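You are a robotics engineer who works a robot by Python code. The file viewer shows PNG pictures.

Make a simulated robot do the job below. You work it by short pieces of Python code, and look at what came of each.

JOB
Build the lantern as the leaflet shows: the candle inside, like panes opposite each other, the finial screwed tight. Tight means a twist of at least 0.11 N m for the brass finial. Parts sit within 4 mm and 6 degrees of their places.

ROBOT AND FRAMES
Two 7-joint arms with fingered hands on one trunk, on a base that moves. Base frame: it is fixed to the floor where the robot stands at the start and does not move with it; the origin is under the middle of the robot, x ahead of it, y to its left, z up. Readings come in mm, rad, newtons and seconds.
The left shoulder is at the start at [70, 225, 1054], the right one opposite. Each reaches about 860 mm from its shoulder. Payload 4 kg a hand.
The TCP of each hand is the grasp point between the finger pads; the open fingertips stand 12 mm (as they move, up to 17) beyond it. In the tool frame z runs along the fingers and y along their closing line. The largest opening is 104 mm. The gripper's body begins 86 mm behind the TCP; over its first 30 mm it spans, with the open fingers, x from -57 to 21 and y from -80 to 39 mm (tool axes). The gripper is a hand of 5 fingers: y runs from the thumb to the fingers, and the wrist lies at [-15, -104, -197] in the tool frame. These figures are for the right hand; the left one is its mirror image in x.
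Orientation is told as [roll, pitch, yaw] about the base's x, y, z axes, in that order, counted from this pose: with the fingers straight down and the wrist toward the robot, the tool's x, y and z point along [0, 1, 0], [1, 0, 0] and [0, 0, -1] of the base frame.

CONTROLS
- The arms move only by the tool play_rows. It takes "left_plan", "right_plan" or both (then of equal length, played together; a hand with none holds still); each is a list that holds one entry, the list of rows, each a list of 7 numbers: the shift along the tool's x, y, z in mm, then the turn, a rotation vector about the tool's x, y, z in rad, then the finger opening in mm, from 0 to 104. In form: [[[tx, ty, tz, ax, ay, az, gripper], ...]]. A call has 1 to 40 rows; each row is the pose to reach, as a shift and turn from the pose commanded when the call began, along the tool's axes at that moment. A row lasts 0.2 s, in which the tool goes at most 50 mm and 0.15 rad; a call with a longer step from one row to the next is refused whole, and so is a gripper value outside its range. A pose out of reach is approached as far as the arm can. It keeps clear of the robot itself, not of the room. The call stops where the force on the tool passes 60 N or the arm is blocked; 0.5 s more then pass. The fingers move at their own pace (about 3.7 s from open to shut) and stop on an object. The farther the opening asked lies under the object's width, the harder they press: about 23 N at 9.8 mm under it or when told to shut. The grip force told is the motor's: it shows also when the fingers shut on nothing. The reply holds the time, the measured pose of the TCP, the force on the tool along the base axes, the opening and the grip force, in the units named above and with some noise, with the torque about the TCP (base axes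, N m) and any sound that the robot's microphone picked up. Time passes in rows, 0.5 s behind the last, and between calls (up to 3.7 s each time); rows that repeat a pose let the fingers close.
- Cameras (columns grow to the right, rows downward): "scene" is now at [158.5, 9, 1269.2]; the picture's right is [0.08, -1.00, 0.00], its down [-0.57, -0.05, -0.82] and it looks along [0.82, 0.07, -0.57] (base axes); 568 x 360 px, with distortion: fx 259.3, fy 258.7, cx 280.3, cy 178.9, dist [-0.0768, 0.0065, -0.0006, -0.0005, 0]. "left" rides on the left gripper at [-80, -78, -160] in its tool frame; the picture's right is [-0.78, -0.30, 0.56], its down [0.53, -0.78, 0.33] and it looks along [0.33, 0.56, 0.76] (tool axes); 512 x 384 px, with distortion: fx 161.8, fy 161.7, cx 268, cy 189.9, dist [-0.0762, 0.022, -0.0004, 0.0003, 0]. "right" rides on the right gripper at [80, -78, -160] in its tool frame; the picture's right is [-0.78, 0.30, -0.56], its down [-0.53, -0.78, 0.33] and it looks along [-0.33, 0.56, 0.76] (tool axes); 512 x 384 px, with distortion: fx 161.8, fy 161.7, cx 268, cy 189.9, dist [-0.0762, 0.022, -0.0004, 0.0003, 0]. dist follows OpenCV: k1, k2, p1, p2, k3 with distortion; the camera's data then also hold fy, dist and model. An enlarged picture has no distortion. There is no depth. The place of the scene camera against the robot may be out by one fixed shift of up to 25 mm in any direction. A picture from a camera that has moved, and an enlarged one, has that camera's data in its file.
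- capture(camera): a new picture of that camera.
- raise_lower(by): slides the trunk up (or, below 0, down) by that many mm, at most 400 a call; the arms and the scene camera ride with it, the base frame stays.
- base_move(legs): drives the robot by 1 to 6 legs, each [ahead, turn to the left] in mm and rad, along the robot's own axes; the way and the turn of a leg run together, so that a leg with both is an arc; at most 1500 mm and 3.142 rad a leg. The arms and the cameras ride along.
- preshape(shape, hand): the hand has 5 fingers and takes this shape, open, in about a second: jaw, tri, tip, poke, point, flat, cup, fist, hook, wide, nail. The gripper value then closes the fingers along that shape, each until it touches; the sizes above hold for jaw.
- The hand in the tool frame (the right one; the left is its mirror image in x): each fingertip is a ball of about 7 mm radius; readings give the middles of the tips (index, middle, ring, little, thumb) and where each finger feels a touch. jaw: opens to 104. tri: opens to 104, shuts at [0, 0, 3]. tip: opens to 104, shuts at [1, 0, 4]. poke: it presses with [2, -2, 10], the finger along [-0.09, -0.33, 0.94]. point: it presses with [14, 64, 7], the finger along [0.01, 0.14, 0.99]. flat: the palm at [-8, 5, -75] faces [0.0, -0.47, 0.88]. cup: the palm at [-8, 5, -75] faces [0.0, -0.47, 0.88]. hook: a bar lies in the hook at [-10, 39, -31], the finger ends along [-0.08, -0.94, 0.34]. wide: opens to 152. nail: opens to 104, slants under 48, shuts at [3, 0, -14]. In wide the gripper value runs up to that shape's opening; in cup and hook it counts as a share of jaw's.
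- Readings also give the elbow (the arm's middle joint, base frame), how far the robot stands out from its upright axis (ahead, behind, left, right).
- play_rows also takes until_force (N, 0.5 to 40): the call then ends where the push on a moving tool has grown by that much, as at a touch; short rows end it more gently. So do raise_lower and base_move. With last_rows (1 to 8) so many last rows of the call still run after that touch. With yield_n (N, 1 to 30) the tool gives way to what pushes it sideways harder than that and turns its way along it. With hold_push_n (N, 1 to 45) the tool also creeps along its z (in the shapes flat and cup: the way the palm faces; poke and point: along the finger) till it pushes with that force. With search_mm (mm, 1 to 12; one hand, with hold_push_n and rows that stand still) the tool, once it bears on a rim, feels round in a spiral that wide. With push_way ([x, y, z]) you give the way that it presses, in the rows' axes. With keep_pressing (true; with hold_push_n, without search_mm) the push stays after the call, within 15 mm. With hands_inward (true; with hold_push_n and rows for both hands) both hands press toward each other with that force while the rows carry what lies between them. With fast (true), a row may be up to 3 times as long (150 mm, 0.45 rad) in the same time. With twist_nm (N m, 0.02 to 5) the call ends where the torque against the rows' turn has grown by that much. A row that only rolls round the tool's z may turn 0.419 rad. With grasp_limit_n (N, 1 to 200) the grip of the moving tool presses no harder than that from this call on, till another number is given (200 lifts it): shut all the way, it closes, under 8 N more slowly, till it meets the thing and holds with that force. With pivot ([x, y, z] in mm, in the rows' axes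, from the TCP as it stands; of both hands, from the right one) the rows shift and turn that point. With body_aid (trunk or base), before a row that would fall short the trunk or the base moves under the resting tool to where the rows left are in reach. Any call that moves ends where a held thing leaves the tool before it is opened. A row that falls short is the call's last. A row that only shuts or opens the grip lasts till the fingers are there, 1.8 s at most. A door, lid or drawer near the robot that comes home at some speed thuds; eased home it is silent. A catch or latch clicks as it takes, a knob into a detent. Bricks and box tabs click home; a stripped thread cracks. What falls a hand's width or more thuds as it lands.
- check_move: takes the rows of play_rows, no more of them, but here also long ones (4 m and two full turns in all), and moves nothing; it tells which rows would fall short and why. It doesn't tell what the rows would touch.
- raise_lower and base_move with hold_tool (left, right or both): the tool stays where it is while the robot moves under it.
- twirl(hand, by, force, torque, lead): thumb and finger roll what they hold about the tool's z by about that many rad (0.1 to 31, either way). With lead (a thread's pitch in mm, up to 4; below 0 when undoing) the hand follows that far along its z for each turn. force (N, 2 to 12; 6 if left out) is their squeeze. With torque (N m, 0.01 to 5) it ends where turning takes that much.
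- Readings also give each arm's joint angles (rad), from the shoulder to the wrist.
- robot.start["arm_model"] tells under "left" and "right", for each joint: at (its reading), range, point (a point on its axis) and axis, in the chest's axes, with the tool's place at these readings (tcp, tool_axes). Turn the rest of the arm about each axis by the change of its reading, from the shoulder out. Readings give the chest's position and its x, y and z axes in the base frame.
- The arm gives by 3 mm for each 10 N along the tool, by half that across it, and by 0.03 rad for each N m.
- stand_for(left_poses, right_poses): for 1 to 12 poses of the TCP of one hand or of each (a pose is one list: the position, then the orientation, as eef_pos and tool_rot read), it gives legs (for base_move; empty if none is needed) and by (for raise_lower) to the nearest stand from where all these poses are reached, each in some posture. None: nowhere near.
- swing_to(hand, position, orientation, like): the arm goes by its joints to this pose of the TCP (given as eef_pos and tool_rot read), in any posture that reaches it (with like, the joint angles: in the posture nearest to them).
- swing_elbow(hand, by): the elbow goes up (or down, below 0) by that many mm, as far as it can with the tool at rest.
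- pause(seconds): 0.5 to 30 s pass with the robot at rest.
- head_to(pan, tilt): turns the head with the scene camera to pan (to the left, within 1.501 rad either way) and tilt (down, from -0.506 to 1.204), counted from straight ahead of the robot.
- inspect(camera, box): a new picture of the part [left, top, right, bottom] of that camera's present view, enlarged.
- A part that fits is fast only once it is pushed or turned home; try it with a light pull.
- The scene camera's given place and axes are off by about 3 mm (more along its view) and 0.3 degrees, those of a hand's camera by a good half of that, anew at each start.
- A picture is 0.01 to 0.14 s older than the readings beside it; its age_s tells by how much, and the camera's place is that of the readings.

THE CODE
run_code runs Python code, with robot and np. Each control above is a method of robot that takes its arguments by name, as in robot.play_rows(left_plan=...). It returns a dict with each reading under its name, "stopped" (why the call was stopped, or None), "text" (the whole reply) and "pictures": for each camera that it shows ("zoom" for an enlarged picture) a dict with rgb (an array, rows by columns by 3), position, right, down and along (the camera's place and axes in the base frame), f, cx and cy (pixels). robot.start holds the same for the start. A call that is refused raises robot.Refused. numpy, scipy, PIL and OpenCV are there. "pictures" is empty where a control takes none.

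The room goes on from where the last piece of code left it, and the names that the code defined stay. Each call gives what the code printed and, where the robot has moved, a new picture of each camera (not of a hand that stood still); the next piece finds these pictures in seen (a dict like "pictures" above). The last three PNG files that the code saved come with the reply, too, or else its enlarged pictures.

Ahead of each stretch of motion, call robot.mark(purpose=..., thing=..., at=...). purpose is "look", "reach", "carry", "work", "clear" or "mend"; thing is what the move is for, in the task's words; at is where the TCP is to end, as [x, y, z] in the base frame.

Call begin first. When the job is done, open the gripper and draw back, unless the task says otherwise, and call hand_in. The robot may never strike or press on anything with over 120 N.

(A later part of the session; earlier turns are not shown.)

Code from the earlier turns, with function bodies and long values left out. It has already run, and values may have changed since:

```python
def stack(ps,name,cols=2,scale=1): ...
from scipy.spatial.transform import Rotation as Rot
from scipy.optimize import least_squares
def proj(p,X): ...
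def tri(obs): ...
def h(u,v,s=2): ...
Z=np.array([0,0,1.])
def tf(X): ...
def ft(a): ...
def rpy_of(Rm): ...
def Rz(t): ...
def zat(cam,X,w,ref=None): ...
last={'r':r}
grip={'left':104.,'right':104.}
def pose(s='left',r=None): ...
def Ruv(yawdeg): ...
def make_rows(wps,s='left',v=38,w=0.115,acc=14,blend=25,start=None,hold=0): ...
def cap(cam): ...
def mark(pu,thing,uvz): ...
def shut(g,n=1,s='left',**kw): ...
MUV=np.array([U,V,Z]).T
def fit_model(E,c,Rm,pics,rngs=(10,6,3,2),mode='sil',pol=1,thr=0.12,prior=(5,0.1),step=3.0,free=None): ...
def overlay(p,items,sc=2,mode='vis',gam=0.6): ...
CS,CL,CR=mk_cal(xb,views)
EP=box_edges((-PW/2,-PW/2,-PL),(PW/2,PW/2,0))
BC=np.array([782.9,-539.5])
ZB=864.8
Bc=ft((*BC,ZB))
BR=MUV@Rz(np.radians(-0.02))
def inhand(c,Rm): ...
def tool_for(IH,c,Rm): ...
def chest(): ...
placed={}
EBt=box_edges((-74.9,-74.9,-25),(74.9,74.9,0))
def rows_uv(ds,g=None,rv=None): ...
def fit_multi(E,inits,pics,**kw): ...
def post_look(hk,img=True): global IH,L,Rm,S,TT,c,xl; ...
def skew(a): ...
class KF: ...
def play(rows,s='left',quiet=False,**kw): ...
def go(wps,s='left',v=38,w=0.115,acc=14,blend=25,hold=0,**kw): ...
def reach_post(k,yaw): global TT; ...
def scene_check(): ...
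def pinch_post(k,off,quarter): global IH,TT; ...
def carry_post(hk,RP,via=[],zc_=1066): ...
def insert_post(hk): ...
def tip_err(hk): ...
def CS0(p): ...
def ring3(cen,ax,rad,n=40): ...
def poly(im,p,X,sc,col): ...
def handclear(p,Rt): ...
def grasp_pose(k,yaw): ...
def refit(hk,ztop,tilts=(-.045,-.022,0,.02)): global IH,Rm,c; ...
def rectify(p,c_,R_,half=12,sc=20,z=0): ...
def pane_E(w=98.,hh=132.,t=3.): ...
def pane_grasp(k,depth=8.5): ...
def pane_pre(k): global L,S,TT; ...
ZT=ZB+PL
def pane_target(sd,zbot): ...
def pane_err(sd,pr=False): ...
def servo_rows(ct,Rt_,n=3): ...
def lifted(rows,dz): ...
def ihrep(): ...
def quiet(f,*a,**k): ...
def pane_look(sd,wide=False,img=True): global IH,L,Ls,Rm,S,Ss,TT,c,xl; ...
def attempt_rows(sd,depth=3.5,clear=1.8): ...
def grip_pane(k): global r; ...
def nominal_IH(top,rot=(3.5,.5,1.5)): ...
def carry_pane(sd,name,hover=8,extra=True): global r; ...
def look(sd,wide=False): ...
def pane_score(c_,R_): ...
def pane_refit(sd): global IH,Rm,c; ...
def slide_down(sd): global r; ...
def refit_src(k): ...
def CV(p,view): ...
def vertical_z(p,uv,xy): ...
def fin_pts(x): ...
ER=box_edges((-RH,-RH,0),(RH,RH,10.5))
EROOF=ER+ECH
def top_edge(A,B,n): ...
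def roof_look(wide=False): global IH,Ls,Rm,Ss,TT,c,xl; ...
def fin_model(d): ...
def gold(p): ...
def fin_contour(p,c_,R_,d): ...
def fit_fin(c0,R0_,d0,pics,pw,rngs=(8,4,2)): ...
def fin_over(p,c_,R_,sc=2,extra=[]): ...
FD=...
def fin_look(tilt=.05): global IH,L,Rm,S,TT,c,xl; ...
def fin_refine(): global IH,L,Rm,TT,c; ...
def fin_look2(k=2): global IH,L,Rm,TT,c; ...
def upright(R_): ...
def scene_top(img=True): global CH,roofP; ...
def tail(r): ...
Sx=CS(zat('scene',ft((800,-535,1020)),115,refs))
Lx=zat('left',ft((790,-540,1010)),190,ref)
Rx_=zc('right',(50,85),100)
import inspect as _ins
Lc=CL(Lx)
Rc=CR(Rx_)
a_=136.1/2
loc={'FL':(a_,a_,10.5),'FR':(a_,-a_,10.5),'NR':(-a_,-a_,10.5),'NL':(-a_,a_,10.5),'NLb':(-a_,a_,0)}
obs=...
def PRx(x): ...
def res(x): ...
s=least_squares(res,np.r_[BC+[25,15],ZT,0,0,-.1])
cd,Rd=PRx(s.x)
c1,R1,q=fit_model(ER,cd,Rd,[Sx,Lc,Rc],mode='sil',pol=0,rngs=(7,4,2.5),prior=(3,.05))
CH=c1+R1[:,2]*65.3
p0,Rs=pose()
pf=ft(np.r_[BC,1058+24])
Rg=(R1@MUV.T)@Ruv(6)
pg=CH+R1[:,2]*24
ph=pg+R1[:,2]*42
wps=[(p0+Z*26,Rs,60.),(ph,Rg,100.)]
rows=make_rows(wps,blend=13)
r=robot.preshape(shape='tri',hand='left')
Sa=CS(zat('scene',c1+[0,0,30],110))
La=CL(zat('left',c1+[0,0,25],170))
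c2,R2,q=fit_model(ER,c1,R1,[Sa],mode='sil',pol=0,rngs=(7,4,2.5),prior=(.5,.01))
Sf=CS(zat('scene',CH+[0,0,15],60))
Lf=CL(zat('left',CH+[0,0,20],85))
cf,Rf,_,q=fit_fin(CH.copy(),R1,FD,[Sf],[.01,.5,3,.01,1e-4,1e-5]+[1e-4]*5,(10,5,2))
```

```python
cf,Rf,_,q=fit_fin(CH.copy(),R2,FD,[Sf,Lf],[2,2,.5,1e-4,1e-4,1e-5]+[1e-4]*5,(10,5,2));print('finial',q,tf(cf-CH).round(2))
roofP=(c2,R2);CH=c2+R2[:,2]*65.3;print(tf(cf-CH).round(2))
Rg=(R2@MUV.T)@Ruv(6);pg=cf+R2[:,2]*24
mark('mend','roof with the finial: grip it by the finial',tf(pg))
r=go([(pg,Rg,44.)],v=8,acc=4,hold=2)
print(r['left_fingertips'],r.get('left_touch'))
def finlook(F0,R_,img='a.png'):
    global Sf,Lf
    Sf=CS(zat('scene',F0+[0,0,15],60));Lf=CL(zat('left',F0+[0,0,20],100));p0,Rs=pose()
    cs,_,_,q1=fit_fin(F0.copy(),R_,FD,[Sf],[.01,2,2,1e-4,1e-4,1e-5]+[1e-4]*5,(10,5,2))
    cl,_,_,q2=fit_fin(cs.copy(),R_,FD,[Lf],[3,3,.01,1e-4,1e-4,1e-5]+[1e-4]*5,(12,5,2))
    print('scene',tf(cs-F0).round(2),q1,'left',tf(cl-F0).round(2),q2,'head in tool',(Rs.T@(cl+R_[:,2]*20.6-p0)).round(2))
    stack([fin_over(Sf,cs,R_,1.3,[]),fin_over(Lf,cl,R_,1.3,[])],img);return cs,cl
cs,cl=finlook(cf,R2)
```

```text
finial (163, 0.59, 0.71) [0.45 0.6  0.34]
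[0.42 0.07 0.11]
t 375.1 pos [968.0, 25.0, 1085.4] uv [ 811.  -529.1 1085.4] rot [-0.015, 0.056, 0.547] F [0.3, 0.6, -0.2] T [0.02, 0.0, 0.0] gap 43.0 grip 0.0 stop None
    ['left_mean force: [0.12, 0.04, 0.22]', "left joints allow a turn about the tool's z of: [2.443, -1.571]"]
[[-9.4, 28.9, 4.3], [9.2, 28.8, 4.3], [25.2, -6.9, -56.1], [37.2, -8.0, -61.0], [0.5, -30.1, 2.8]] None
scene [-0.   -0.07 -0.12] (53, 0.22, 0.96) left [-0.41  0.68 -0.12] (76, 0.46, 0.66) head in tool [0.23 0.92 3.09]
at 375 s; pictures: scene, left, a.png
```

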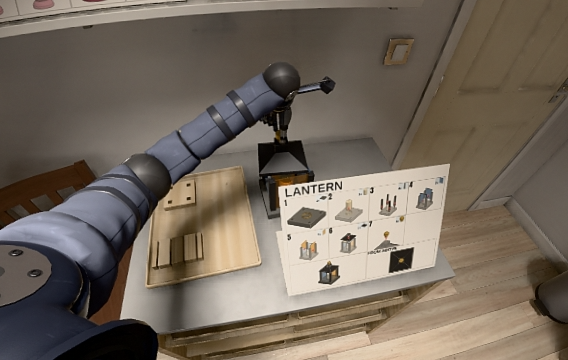

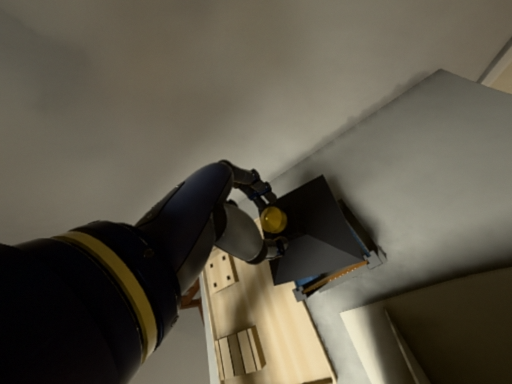

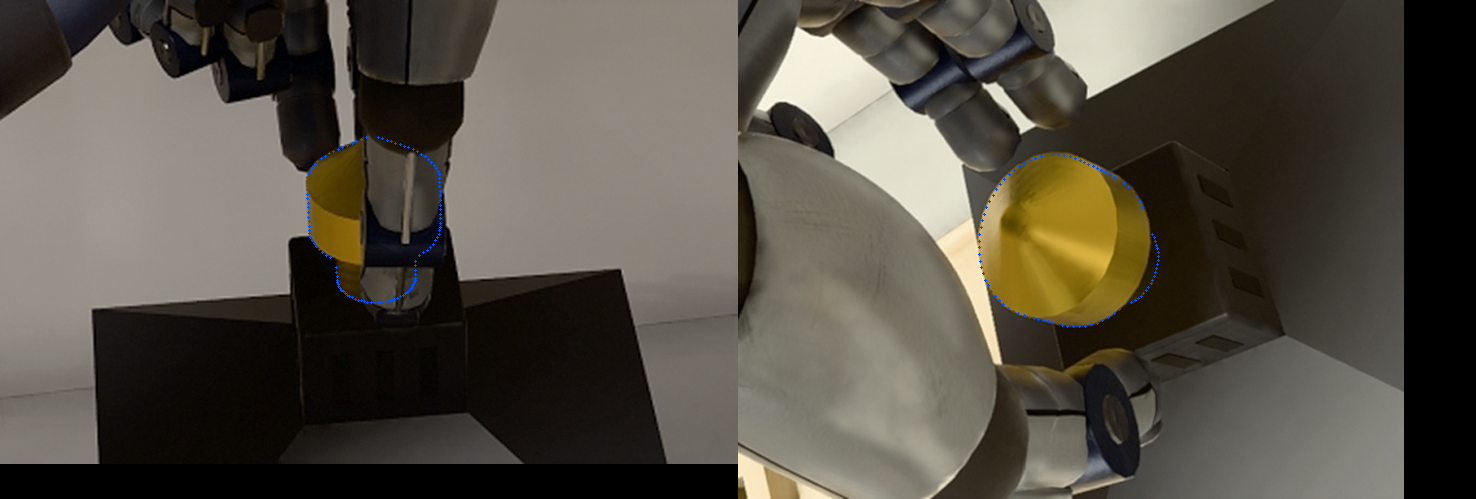

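```python
r=shut(12,n=3,grasp_limit_n=12)
print(r['text'][:700])
cs,cl=finlook(cf,R2)
Sa=CS(zat('scene',c2+[0,0,30],110));La=CL(zat('left',c2+[0,0,25],190))
c3,R3,q=fit_model(ER,c2,R2,[Sa,La],mode='sil',pol=0,rngs=(7,4,2.5),prior=(2,.03));print(q,(tf(c3)-np.r_[BC,ZT]).round(2),np.degrees(Rot.from_matrix(MUV.T@R3).as_rotvec()).round(2))
stack([overlay(Sa,[(EROOF,c3,R3)],1.3),overlay(La,[(EROOF,c3,R3)],1.3)],'b.png')
```

```text
t 376.7 pos [968.2, 25.1, 1085.0] uv [ 811.2 -529.1 1085. ] rot [-0.015, 0.056, 0.547] F [0.1, -0.3, -0.8] T [0.01, -0.01, -0.02] gap 24.7 grip 12.4 stop None
    ['left_mean force: [-0.06, -0.13, 0.11]', 'left_touch: [[-7.3, 15.6, 4.3], [5.9, 14.2, 3.1], -, -, [-0.6, -13.7, 1.4]]', "left joints allow a turn about the tool's z of: [2.443, -1.571]"]
clock: 376.7
left_eef_pos: [968.2, 25.1, 1085.0]
left_tool_rot: [-0.015, 0.056, 0.547]
left_contact_force: [0.1, -0.3, -0.8]
left_mean force: [-0.06, -0.13, 0.11]
left_torque: [0.01, -0.01, -0.02]
left_finger_gap: 24.7
left_grip_force: 12.4
left_shape: tri
left_fingertips: [[-9.4, 19.4, 4.3], [9.1, 17.8, 3.3], [25.1, -6.9, -63.0], [35.5, -7.1, -67.6], [0.0, -18.8, 2.5]]
left_touch: [[-7.3, 15.6, 4.3], [5.9, 14.2, 3.1], -, -, [-0.6, -13.7, 1.4]]
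left_joint angles: [0.866, 0.632, -0.66, 1.548, 0.414, -1.682, 1.105]
left_elbow: [640.6, 163.4, 1189.0]
right_eef_pos: [749.1, -534.1, 1371.7]
right_tool_rot: [0.0, 0.0, -0.145]
right_contact_force: [0.3, 0.2, 0.1]
right_mean force: [0.23, 0.14, 0.07
scene [ 0.   -0.23  1.08] (72, 0.25, 0.9) left [ 1.03 -0.33  1.09] (72, 0.67, 0.71) head in tool [-0.7   2.1   1.43]
(367, 0.23, 0.88) [24.59  8.27 -2.83] [-1.02  3.44 -9.09]
at 377 s; pictures: scene, left, a.png, b.png
```

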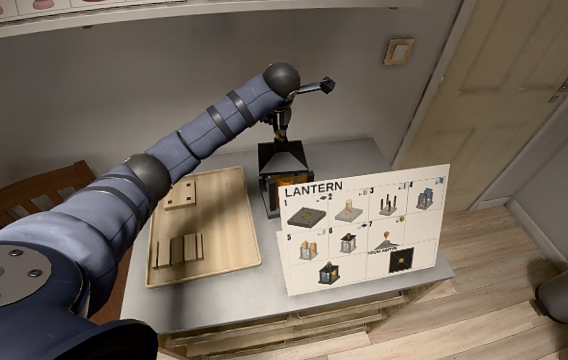

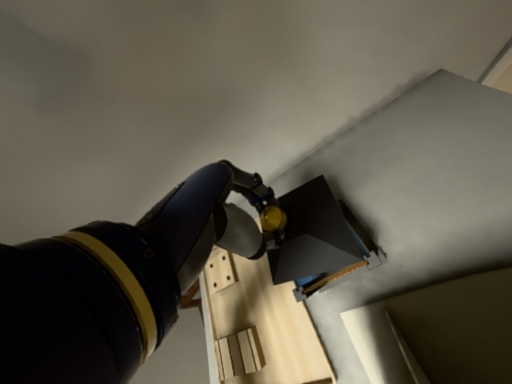

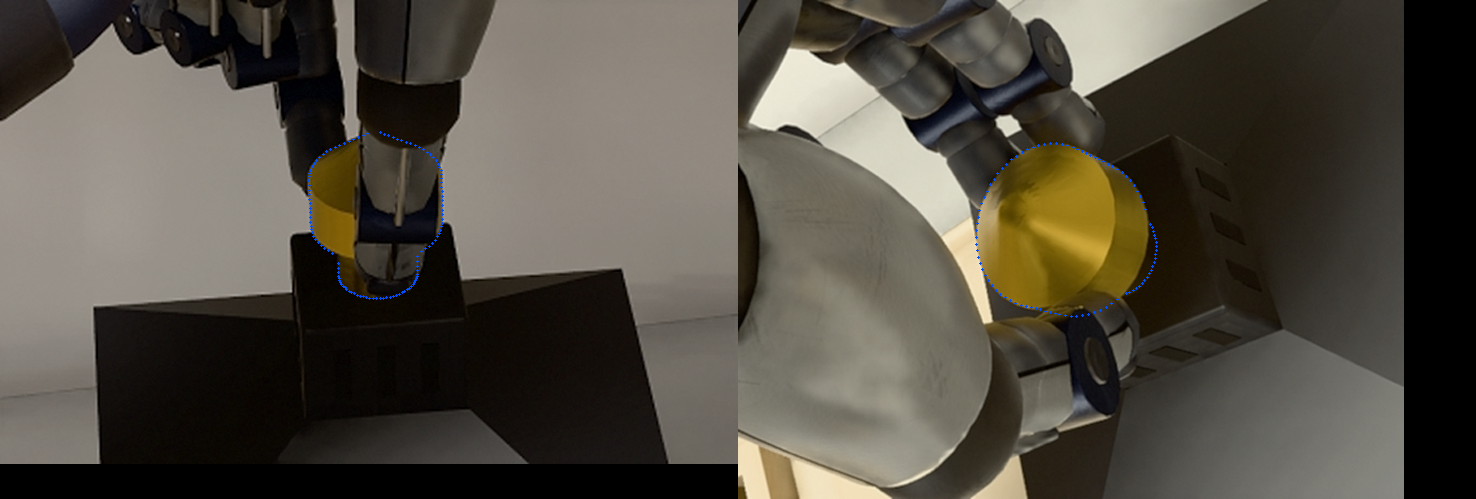

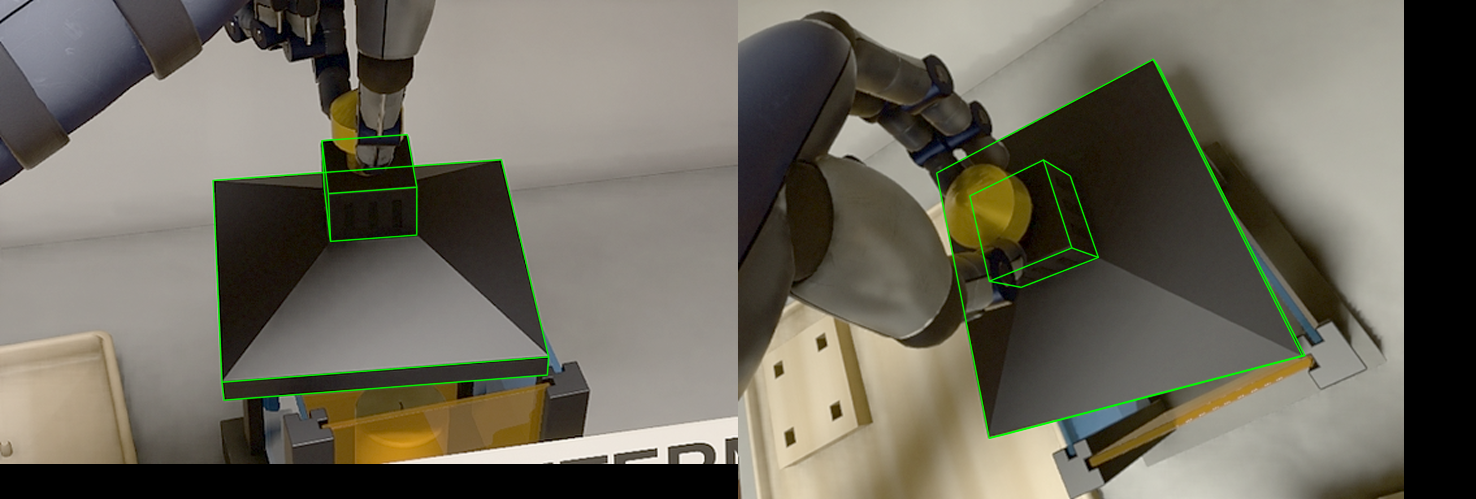

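```python
TT=pose();IH=inhand(c3,R3);print(IH[0].round(2))
RT=BC+np.array([-0.15,0.2])
Rlev=Rz(np.radians(-9.0))@MUV
w1=tool_for(IH,c3+Z*14,Rlev)
w2=tool_for(IH,ft(np.r_[RT,ZT+10]),MUV)
w3=tool_for(IH,ft(np.r_[RT,ZT+4.5]),MUV)
mark('mend','roof: back over the posts',tf(w3[0]))
r=go([(w1[0],w1[1],12.),(w2[0],w2[1],12.),(w3[0],w3[1],12.)],v=7,acc=3,blend=5,w=0.03,hold=1)
Sa=CS(zat('scene',ft(np.r_[BC,ZT+30]),110));La=CL(zat('left',ft(np.r_[BC,ZT-10]),190));Ra=CR(zat('right',ft(np.r_[BC,ZT]),70))
p0,Rs=pose();c4,R4=p0+Rs@IH[0],Rs@IH[1]
c4,R4,q=fit_model(ER,c4,R4,[Sa,La],mode='sil',pol=0,rngs=(9,5,2.5),prior=(2,.03));print(q,(tf(c4)-np.r_[BC,ZT]).round(2),np.degrees(Rot.from_matrix(MUV.T@R4).as_rotvec()).round(2))
stack([overlay(p,[(EROOF,c4,R4),(EBt,Bc,BR)]+[(EP,*placed[k]) for k in('hNR','hNL','hFR')],1.5) for p in(Sa,La,Ra)],'b.png')
```

```text
[-1.    1.34 88.12]
t 379.4 pos [949.2, -0.3, 1092.8] uv [ 781.2 -539.2 1092.8] rot [-0.001, -0.005, 0.702] F [0.1, -0.2, -2.8] T [0.02, 0.03, 0.01] gap 24.8 grip 11.7 stop None
    ['left_touch: [[-6.5, 15.2, 3.6], [6.0, 14.4, 2.8], -, -, [-0.8, -13.4, 2.6]]', "left joints allow a turn about the tool's z of: [2.967, -1.745]"]
(369, 0.27, 0.78) [-0.54  0.29  3.43] [-0.19  0.11  0.09]
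at 379 s; pictures: scene, left, b.png
```

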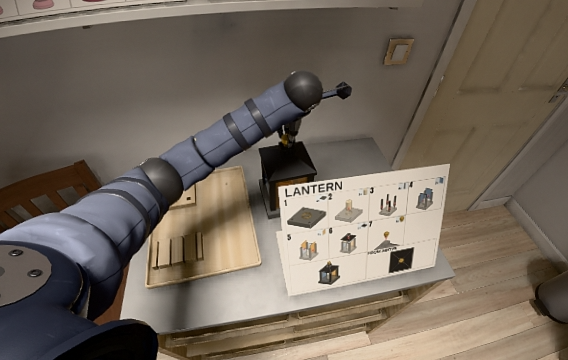

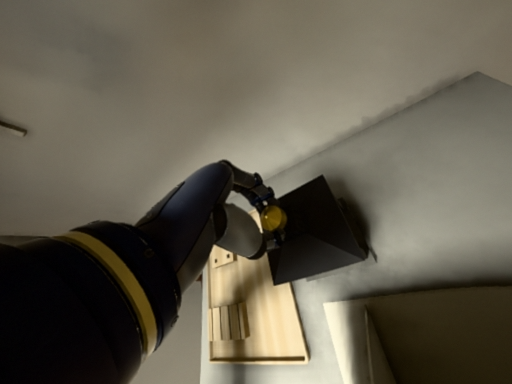

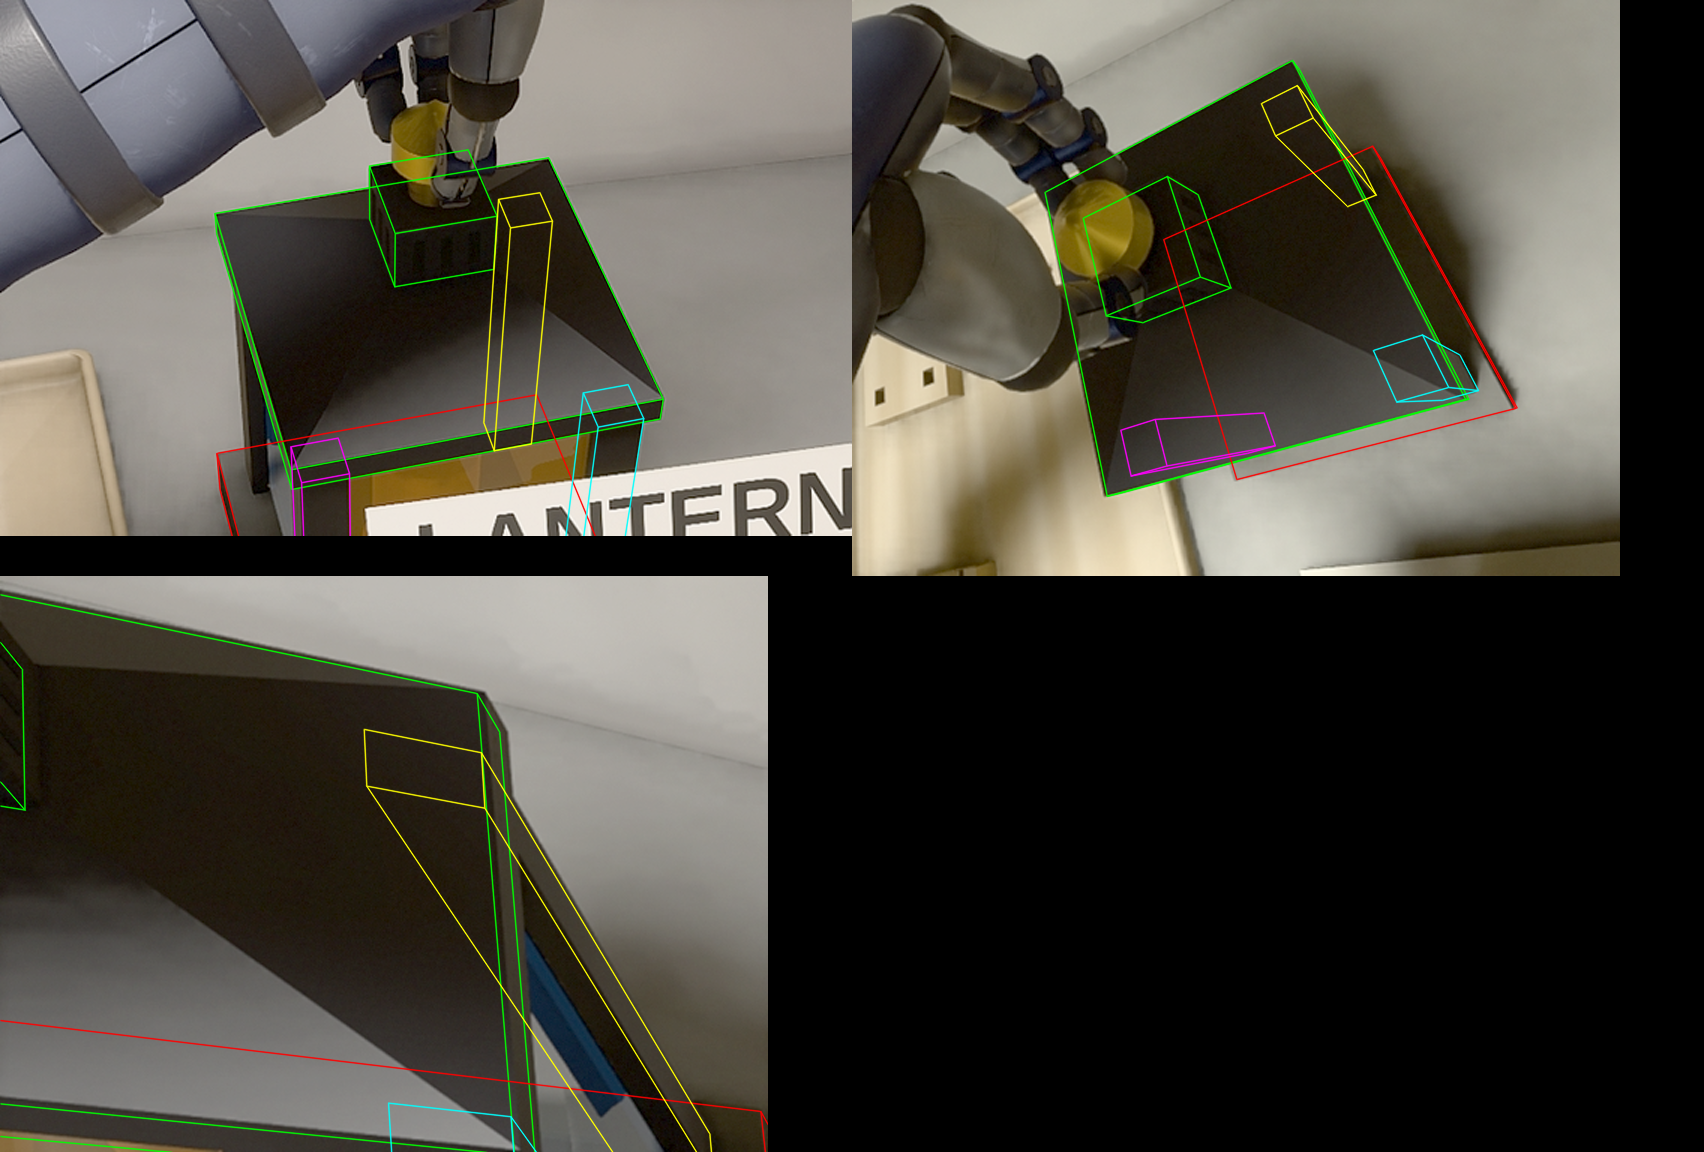

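```python
TT=pose();IH=inhand(c4,R4)
q=roof_look();q=roof_look()
def wrench(n=30):
    F=[];T=[]
    for i in range(n):
        a=robot.capture(camera='left')
        if 'left_torque' not in a: return a.keys()
        F.append(a['left_contact_force']);T.append(a['left_torque'])
    return np.mean(F,0).round(2),np.mean(T,0).round(3),np.std(T,0).round(3)
print(wrench(5))
```

```text
loc [-0.05 -0.08  1.56] [ 1.8  5.  -0.3] 86 0.43 0.86
(363, 0.24, 0.98)
roof off [ 0.35 -0.09  2.33] rot [-0.2   0.08  0.05] in hand [ 0.35  0.75 89.09]
loc [-0.05 -0.07  1.62] [ 1.8  5.  -0.2] 85 0.42 0.85
(367, 0.26, 0.96)
roof off [ 0.41 -0.08  2.35] rot [-0.18  0.16  0.06] in hand [ 0.32  0.79 89.03]
dict_keys(['stopped', 'text', 'taken', 'pictures'])
at 379 s; pictures: a.png
```

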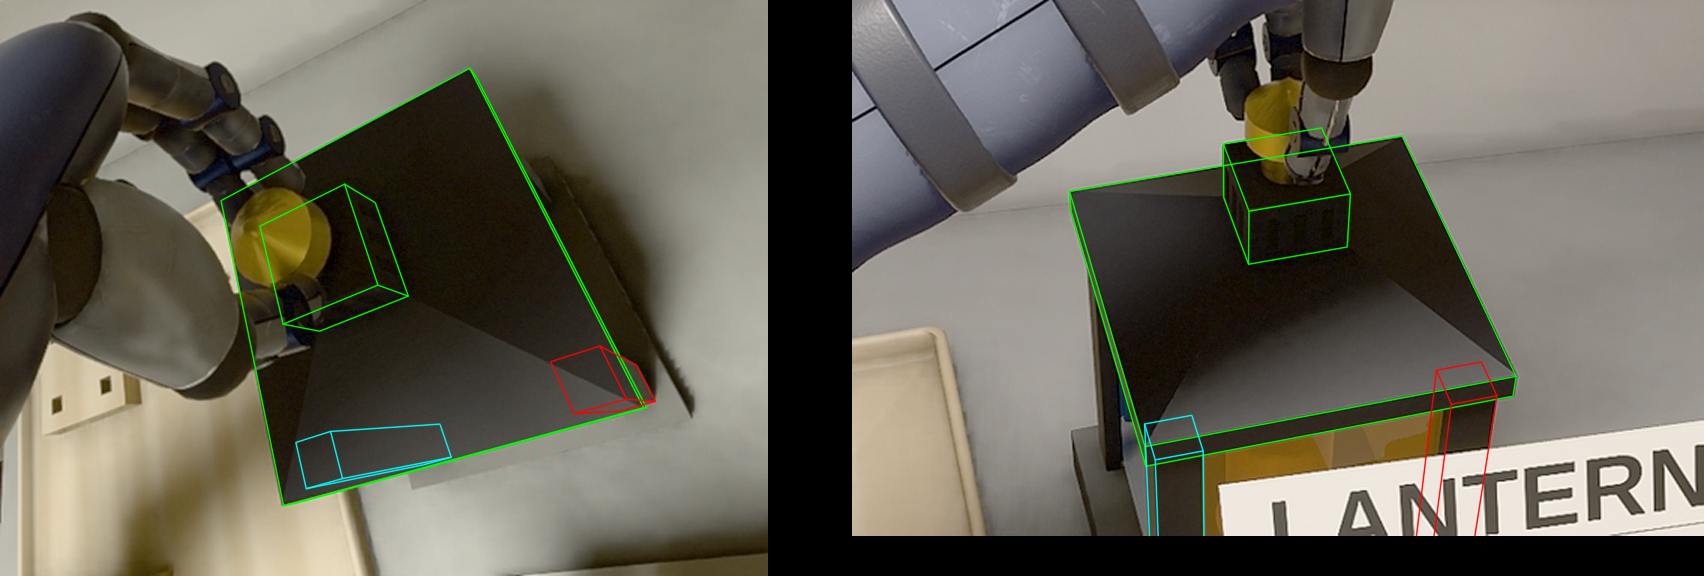

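```python
p0,Rs=pose()
mark('mend','roof: set it back on the posts',tf(p0)-[0,0,12])
r=play(rows_uv([(0,0,-d) for d in (1,2.5,4,5.5,7,8.5,10,11,12,13,13.5,13.5,13.5)]),until_force=5)
q=roof_look()
```

```text
t 382.3 pos [950.0, 0.3, 1082.7] uv [ 782.1 -539.2 1082.7] rot [-0.002, -0.007, 0.703] F [0.1, -0.3, 0.3] T [0.01, -0.01, 0.0] gap 25.0 grip 12.0 stop stopped in row 12 (left hand): the force on the tool changed by as much as was asked; the commanded pose now lies on the row's line, as far along as the tool got
    ['left_touch: [[-6.7, 14.9, 3.9], [5.9, 13.7, 3.4], -, -, [-1.3, -14.1, 2.7]]', "left joints allow a turn about the tool's z of: [2.967, -0.349]", "stopped in row 12 (left hand): the force on the tool changed by as much as was asked; the commanded pose now lies on the row's line, as far along as the tool got"]
    innov [ 1.316  0.207  3.575 -0.001 -0.004 -0.003]
loc [-0.11  0.27  0.34] [0.3 4.7 0.9] 83 0.38 0.9
(366, 0.29, 0.96)
roof off [ 1.44 -0.78 -7.69] rot [-0.16 -0.21  0.01] in hand [-0.43  1.88 89.86]
at 382 s; pictures: scene, left, a.png
```

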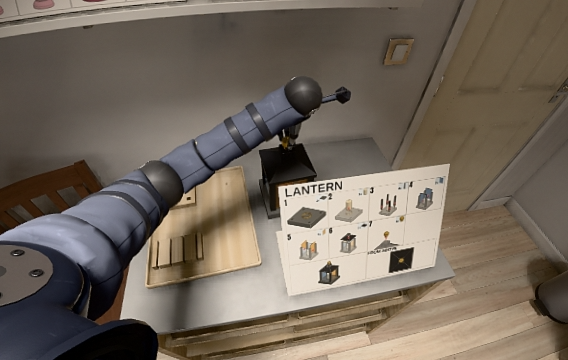

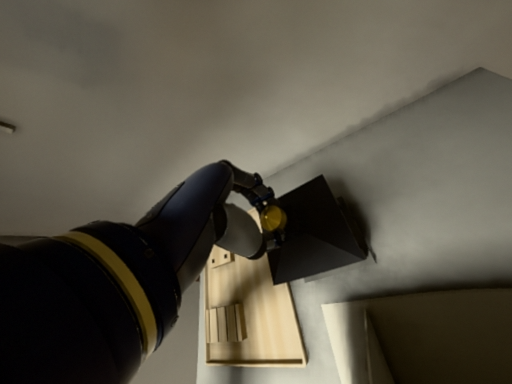

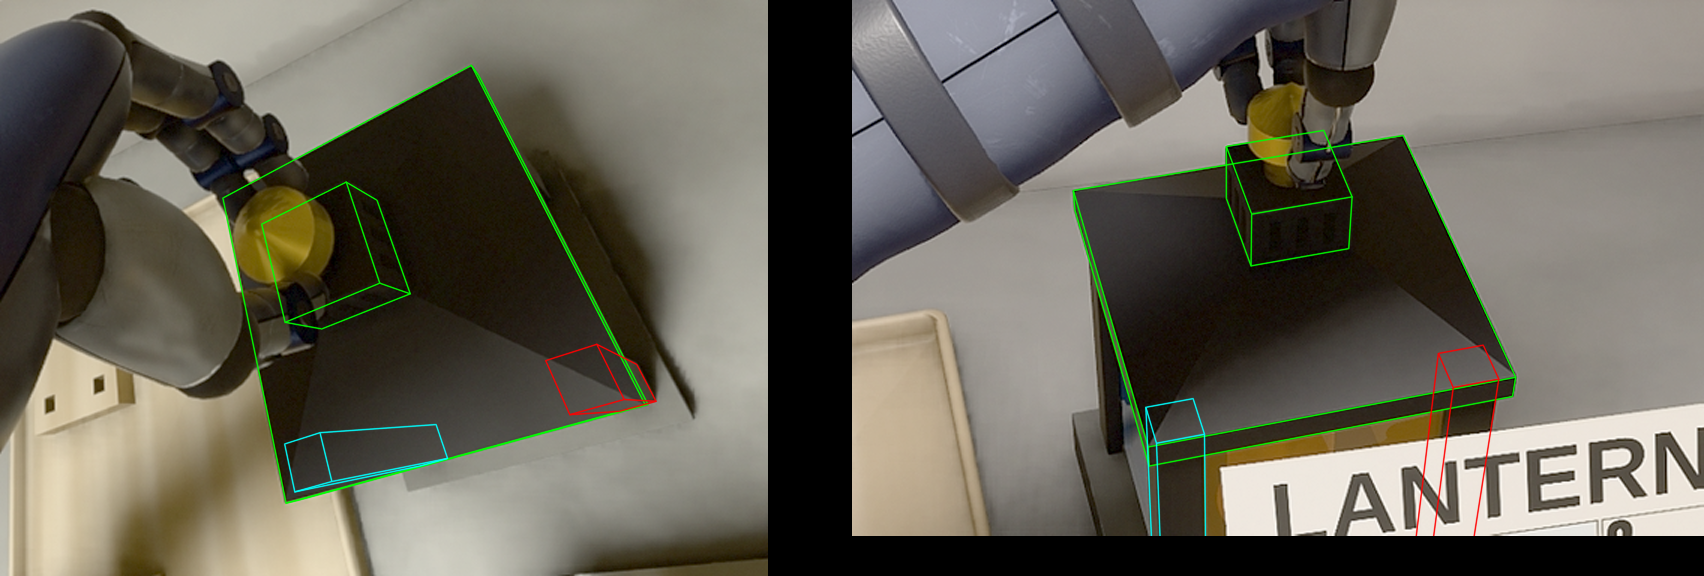

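```python
roofP=(ft(np.r_[BC,992.9]),MUV.copy())
def seat(img=None):
    refs=cap('scene');S1=CS(zat('scene',ft(np.r_[BC,ZT+20]),110,refs));L1=CL(zat('left',ft(np.r_[BC,ZT+10]),190))
    c_,R_,q=fit_multi(ER,[(ft(np.r_[BC,992.6]),Rz(a)@MUV) for a in(-.09,-.06,-.03,0)],[S1,L1],mode='sil',pol=0,rngs=(9,5,2.5),prior=(2,.03))
    print('roof',q,(tf(c_)-np.r_[BC,ZT]).round(2),np.degrees(Rot.from_matrix(MUV.T@R_).as_rotvec()).round(2))
    sb2=CS(zat('scene',ft((780,-480,ZB)),80,refs));cb,Rb,q=fit_multi(EBt,[(Bc,Rz(a)@BR) for a in(0,-.03,-.06)],[sb2],mode='vis',pol=0,rngs=(6,3,2),step=2,free=[3,3,.01,1e-4,1e-4,.02])
    print('base',tf(cb-Bc).round(2),np.degrees(Rot.from_matrix(Rb@BR.T).as_rotvec()).round(2),q)
    if img:
        F0=c_+R_[:,2]*65.3
        stack([overlay(S1,[(EROOF,c_,R_)]+[(EP,*placed[k]) for k in('hNR','hNL')],1.3),overlay(L1,[(EROOF,c_,R_),(EBt,Bc,BR)],1.3),overlay(zat('scene',F0+[0,0,15],50,refs),[],1.3),overlay(zat('left',F0+[0,0,20],90),[],1.3)],img)
    return c_,R_
def circ(P):
    P=np.array(P)[:,:2];A=2*(P[1:]-P[0]);b=(P[1:]**2).sum(1)-(P[0]**2).sum();c_=np.linalg.solve(A,b);return c_.round(2),round(float(np.linalg.norm(P[0]-c_)),2)
seat()
ft_=last['r']['left_fingertips'];print(ft_,circ([ft_[0],ft_[1],ft_[4]]))
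print(robot.check_move(left_plan=[[[0,0,0,0,0,a,12] for a in(.3,.6,.9,1.2)]])['text'][:100])
p0,Rs=pose()
mark('work','finial: screw it tight',tf(p0))
r=play(rows_uv([(0,0,-d) for d in (.8,1.6,2.2,2.2,2.2,2.2)],g=10.),grasp_limit_n=21)
ft_=r['left_fingertips'];print(ft_,circ([ft_[0],ft_[1],ft_[4]]))
seat('a.png')
```

```text
roof (370, 0.32, 0.74) [ 1.81 -0.53 -7.91] [-0.36 -0.69  0.07]
base [-0.14 -0.06  0.  ] [-0. -0.  0.] (268, 0.02, 0.92)
[[-9.4, 19.4, 4.3], [9.1, 17.8, 3.3], [24.8, -5.2, -65.0], [37.0, -6.2, -71.1], [0.0, -18.8, 2.5]] (array([-1.67,  1.05]), 19.92)
every row is in reach
left fingertips at the last pose, as now bent (base frame): [[962.0, -17.0, 10
t 383.6 pos [950.2, 0.2, 1082.6] uv [ 782.3 -539.4 1082.6] rot [-0.003, -0.007, 0.703] F [0.4, 0.4, 4.0] T [0.01, -0.02, -0.03] gap 21.8 grip 20.6 stop None
    ['left_mean force: [0.45, -0.76, 3.88]', 'left_touch: [[-7.9, 15.2, 3.6], [6.9, 13.7, 3.1], -, -, [-0.2, -14.7, 3.1]]', "left joints allow a turn about the tool's z of: [2.967, -0.349]"]
[[-8.5, 18.0, 4.0], [9.0, 17.2, 3.0], [24.8, -5.2, -65.0], [37.0, -6.2, -71.1], [-0.3, -18.6, 2.9]] (array([-0.53,  0.57]), 19.17)
roof (368, 0.18, 0.89) [ 0.38 -0.2  -7.04] [-0.2  -0.23  0.09]
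base [-0.22 -0.07  0.  ] [-0. -0. -0.] (269, 0.04, 0.93)
at 384 s; pictures: scene, a.png
```

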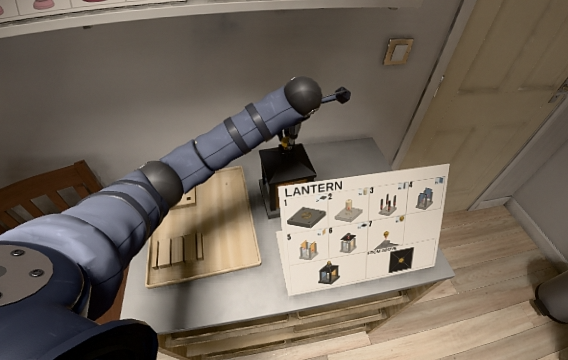

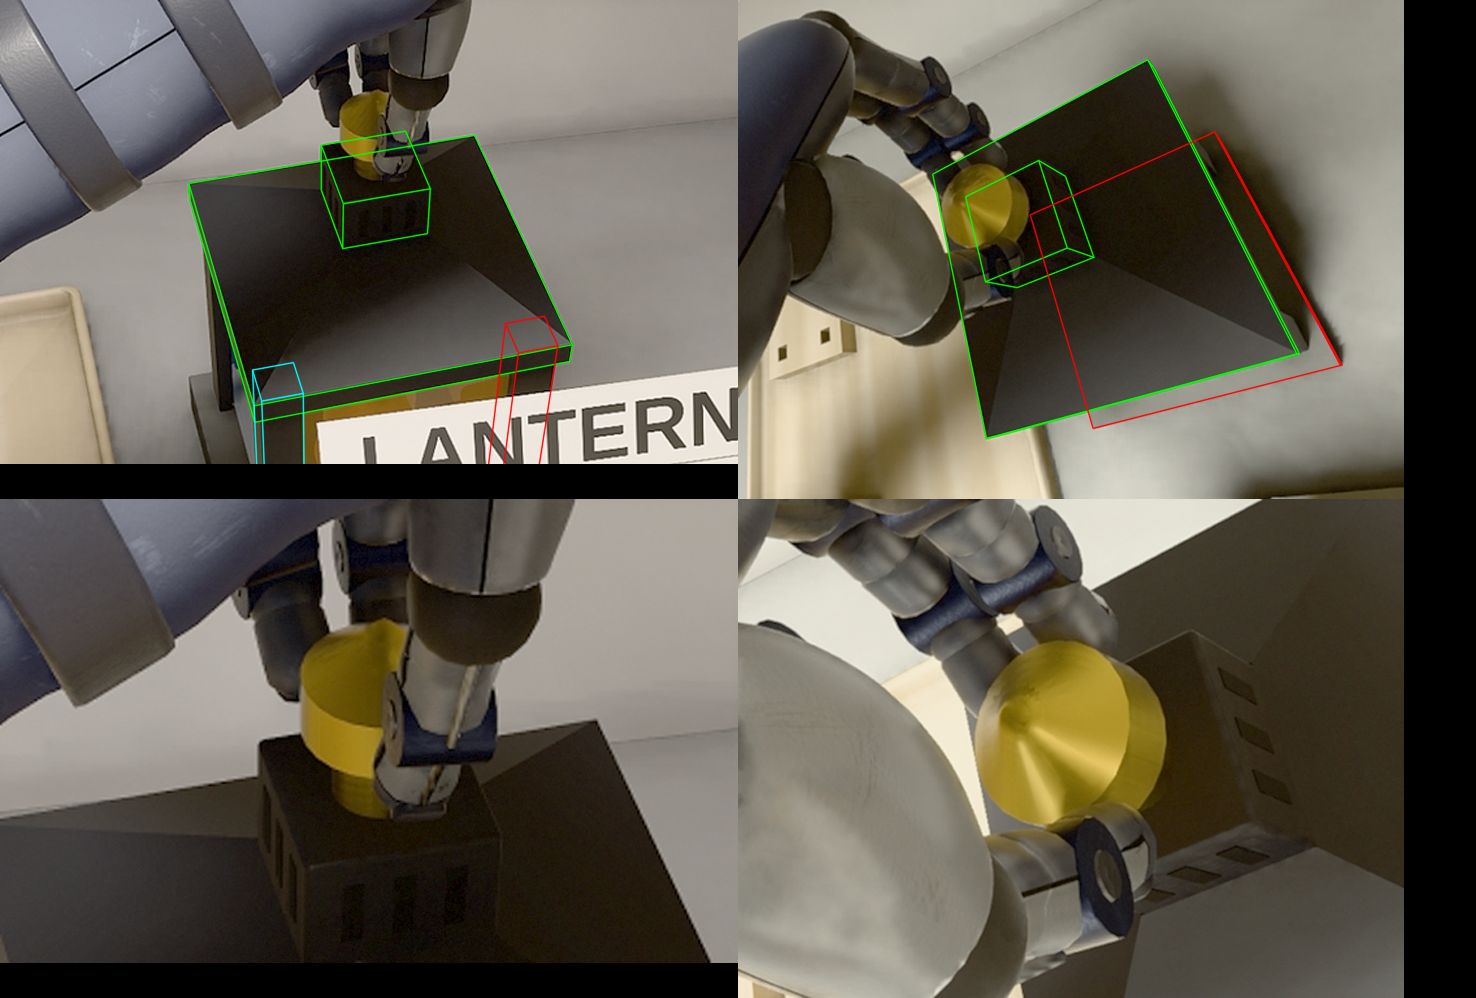

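```python
Lf0=zat('left',pose()[0],90)
angs=[.015,.04,.07,.10,.13,.16,.19,.22,.25,.28,.31,.34,.36,.36,.36]
r=play([[0,0,0,0,0,a,10.] for a in angs],twist_nm=0.15,pivot=[-0.4,0.5,3.])
print(r['text'][:560])
ft_=r['left_fingertips'];print(circ([ft_[0],ft_[1],ft_[4]]))
seat('a.png')
```

```text
t 385.6 pos [950.2, 1.3, 1081.9] uv [ 782.9 -538.5 1081.9] rot [-0.002, -0.013, 0.552] F [-0.7, 0.3, 0.6] T [-0.02, 0.0, 0.14] gap 21.5 grip 21.1 stop stopped in row 7 (left hand): the torque grew by the amount asked; the commanded pose is now the measured one
    ['left_touch: [[-7.0, 14.8, 3.8], [6.7, 12.7, 2.6], -, -, [-1.8, -14.5, 2.6]]', "left joints allow a turn about the tool's z of: [2.793, -0.524]", 'stopped in row 7 (left hand): the torque grew by the amount asked; the commanded pose is now the measured one']
    innov [ 0.771  1.11   1.532 -0.    -0.009  0.207]
clock: 385.6
left_eef_pos: [950.2, 1.3, 1081.9]
left_tool_rot: [-0.002, -0.013, 0.552]
left_contact_force: [-0.7, 0.3, 0.6]
left_torque: [-0.02, 0.0, 0.14]
left_finger_gap: 21.5
left_grip_force: 21.1
left_shape: tri
left_fingertips: [[-8.2, 19.4, 4.3], [9.0, 17.2, 3.0], [24.8, -3.2, -65.6], [36.8, -6.4, -71.1], [-2.2, -19.0, 2.7]]
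left_touch: [[-7.0, 14.8, 3.8], [6.7, 12.7, 2.6], -, -, [-1.8, -14.5, 2.6]]
left_joint angles: [0.826, 0.607, -0.698, 1.658, 0.318, -1.742, 1.183]
left_elbow: [638.3, 158.1, 1175.2]
right_eef_pos: [749.8, -533.2, 1372.9]
right_
(array([-1.85,  0.72]), 19.73)
roof (363, 0.25, 0.88) [ 0.56 -0.11 -6.46] [ 0.09 -0.23 -1.45]
base [-0.11 -0.08  0.  ] [-0. -0. -0.] (260, 0.04, 0.9)
at 386 s; pictures: scene, left, a.png
```

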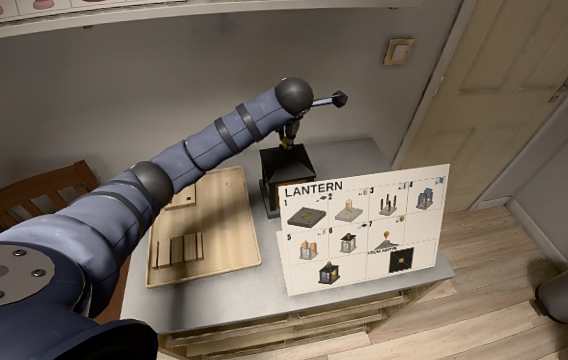

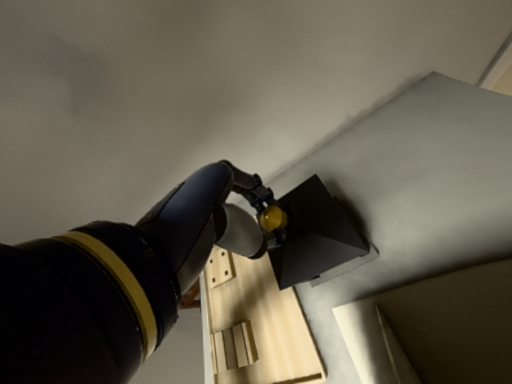

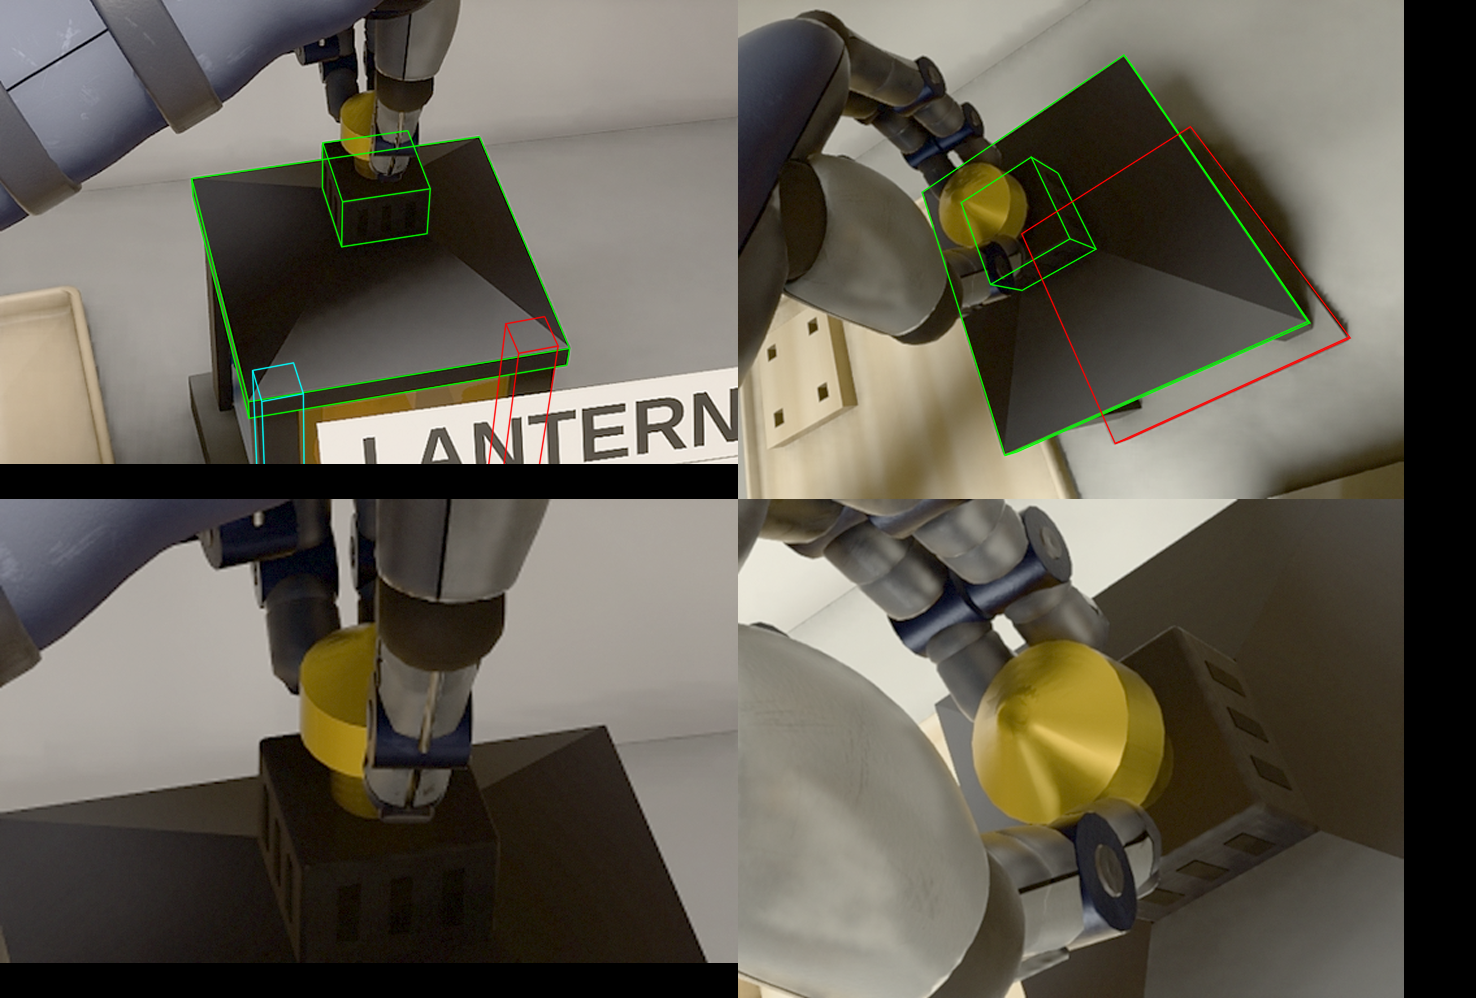

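```python
Ts=[]
for i in range(4):
    r=robot.pause(seconds=0.5);last['r']=r;Ts.append(r['left_torque']);print(r['clock'],r['left_torque'],r.get('left_mean force'),r['left_grip_force'],r['left_tool_rot'],[k for k in r if 'mean' in k or 'sound' in k])
print(np.mean(Ts,0))
```

```text
386.1 [-0.02, 0.05, 0.16] [-0.64, -0.18, 1.05] 20.8 [-0.002, -0.011, 0.552] ['left_mean force', 'right_mean force']
386.6 [-0.03, 0.04, 0.12] [-0.28, 0.19, 0.72] 20.5 [-0.002, -0.011, 0.552] ['left_mean force', 'right_mean force']
387.1 [-0.06, 0.02, 0.17] [-0.25, 0.41, 0.8] 21.5 [-0.002, -0.011, 0.552] ['left_mean force', 'right_mean force']
387.6 [0.01, 0.04, 0.18] [-0.58, -0.31, 0.53] 20.4 [-0.002, -0.011, 0.552] ['left_mean force', 'right_mean force']
[-0.025  0.037  0.158]
at 388 s; pictures: scene
```

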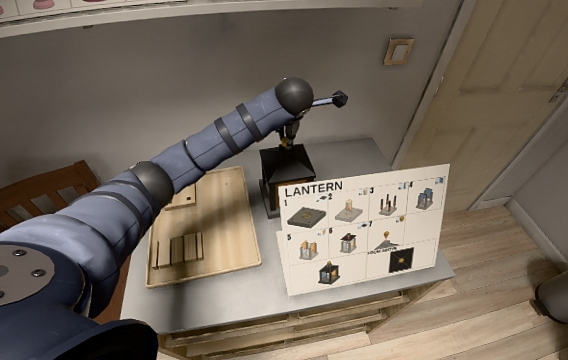

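```python
kf=KF(*pose());p0,Rs=pose()
pend=ft((715,-345,1140));Rend=Ruv(-12)
print(handclear(pend,Rend),handclear(ft((750,-440,1138)),Ruv(-3)))
grip['left']=48.
rows=[[0,0,0,0,0,0,float(g)] for g in(19,23,27,33,46)]+make_rows([(p0+Z*56,Rs,72.),(pend,Rend,100.)],v=30,acc=7,blend=22)
grip['left']=10.
print(len(rows),np.round(rows[5:10],2));ck=robot.check_move(left_plan=[rows])['text'];print(ck[:60])
assert ck.startswith('every row')
mark('clear','finial',tf(pend))
r=play(rows)
print(r['text'][:300])
seat('a.png')
```

```text
{'neck': 189, 'cam': 194, 'thumb': 150, 'shelf': 180, 'camshelf': 217} {'neck': 147, 'cam': 181, 'thumb': 103, 'shelf': 150, 'camshelf': 165}
19 [[ -0.01   0.05  -4.75   0.     0.     0.    50.03]
 [ -0.03   0.18 -16.27   0.     0.     0.    54.97]
 [ -0.07   0.38 -34.57   0.     0.     0.    62.82]
 [  6.82  -2.26 -52.29   0.     0.     0.01  72.5 ]
 [ 30.17 -11.77 -56.51   0.     0.     0.03  76.46]]
every row is in reach
left fingertips at the last pose, as n
t 392.7 pos [786.4, 122.5, 1139.8] uv [ 716.9 -345.7 1139.8] rot [-0.001, -0.001, 0.396] F [-0.2, 0.1, 0.6] T [-0.03, -0.04, -0.03] gap 100.0 grip 0.0 stop None
    ["left joints allow a turn about the tool's z of: [4.014, -0.524]"]
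clock: 392.7
left_eef_pos: [786.4, 122.5, 1139.8]
left_tool_rot: [-0.001, -0.001, 0.396]
left_contact_force: [-0.2, 0.1, 0.6]
left_torque: [-0.03, -0.04, -0.03]
left_finger_gap: 100.0
left_grip_force: 0.0
left_shape: tri
left_fingertips: [[-8.6, 57.0, 2.4], [7.6, 55.0, 4.5], [25.1, -7.5, -55.7], [36
roof (365, 0.48, 0.75) [  3.36  -1.17 -10.31] [-1.66  0.29 -0.82]
base [-0.05 -0.15 -0.  ] [ 0.   -0.   -0.01] (249, 0.01, 0.94)
at 393 s; pictures: scene, left, a.png
```

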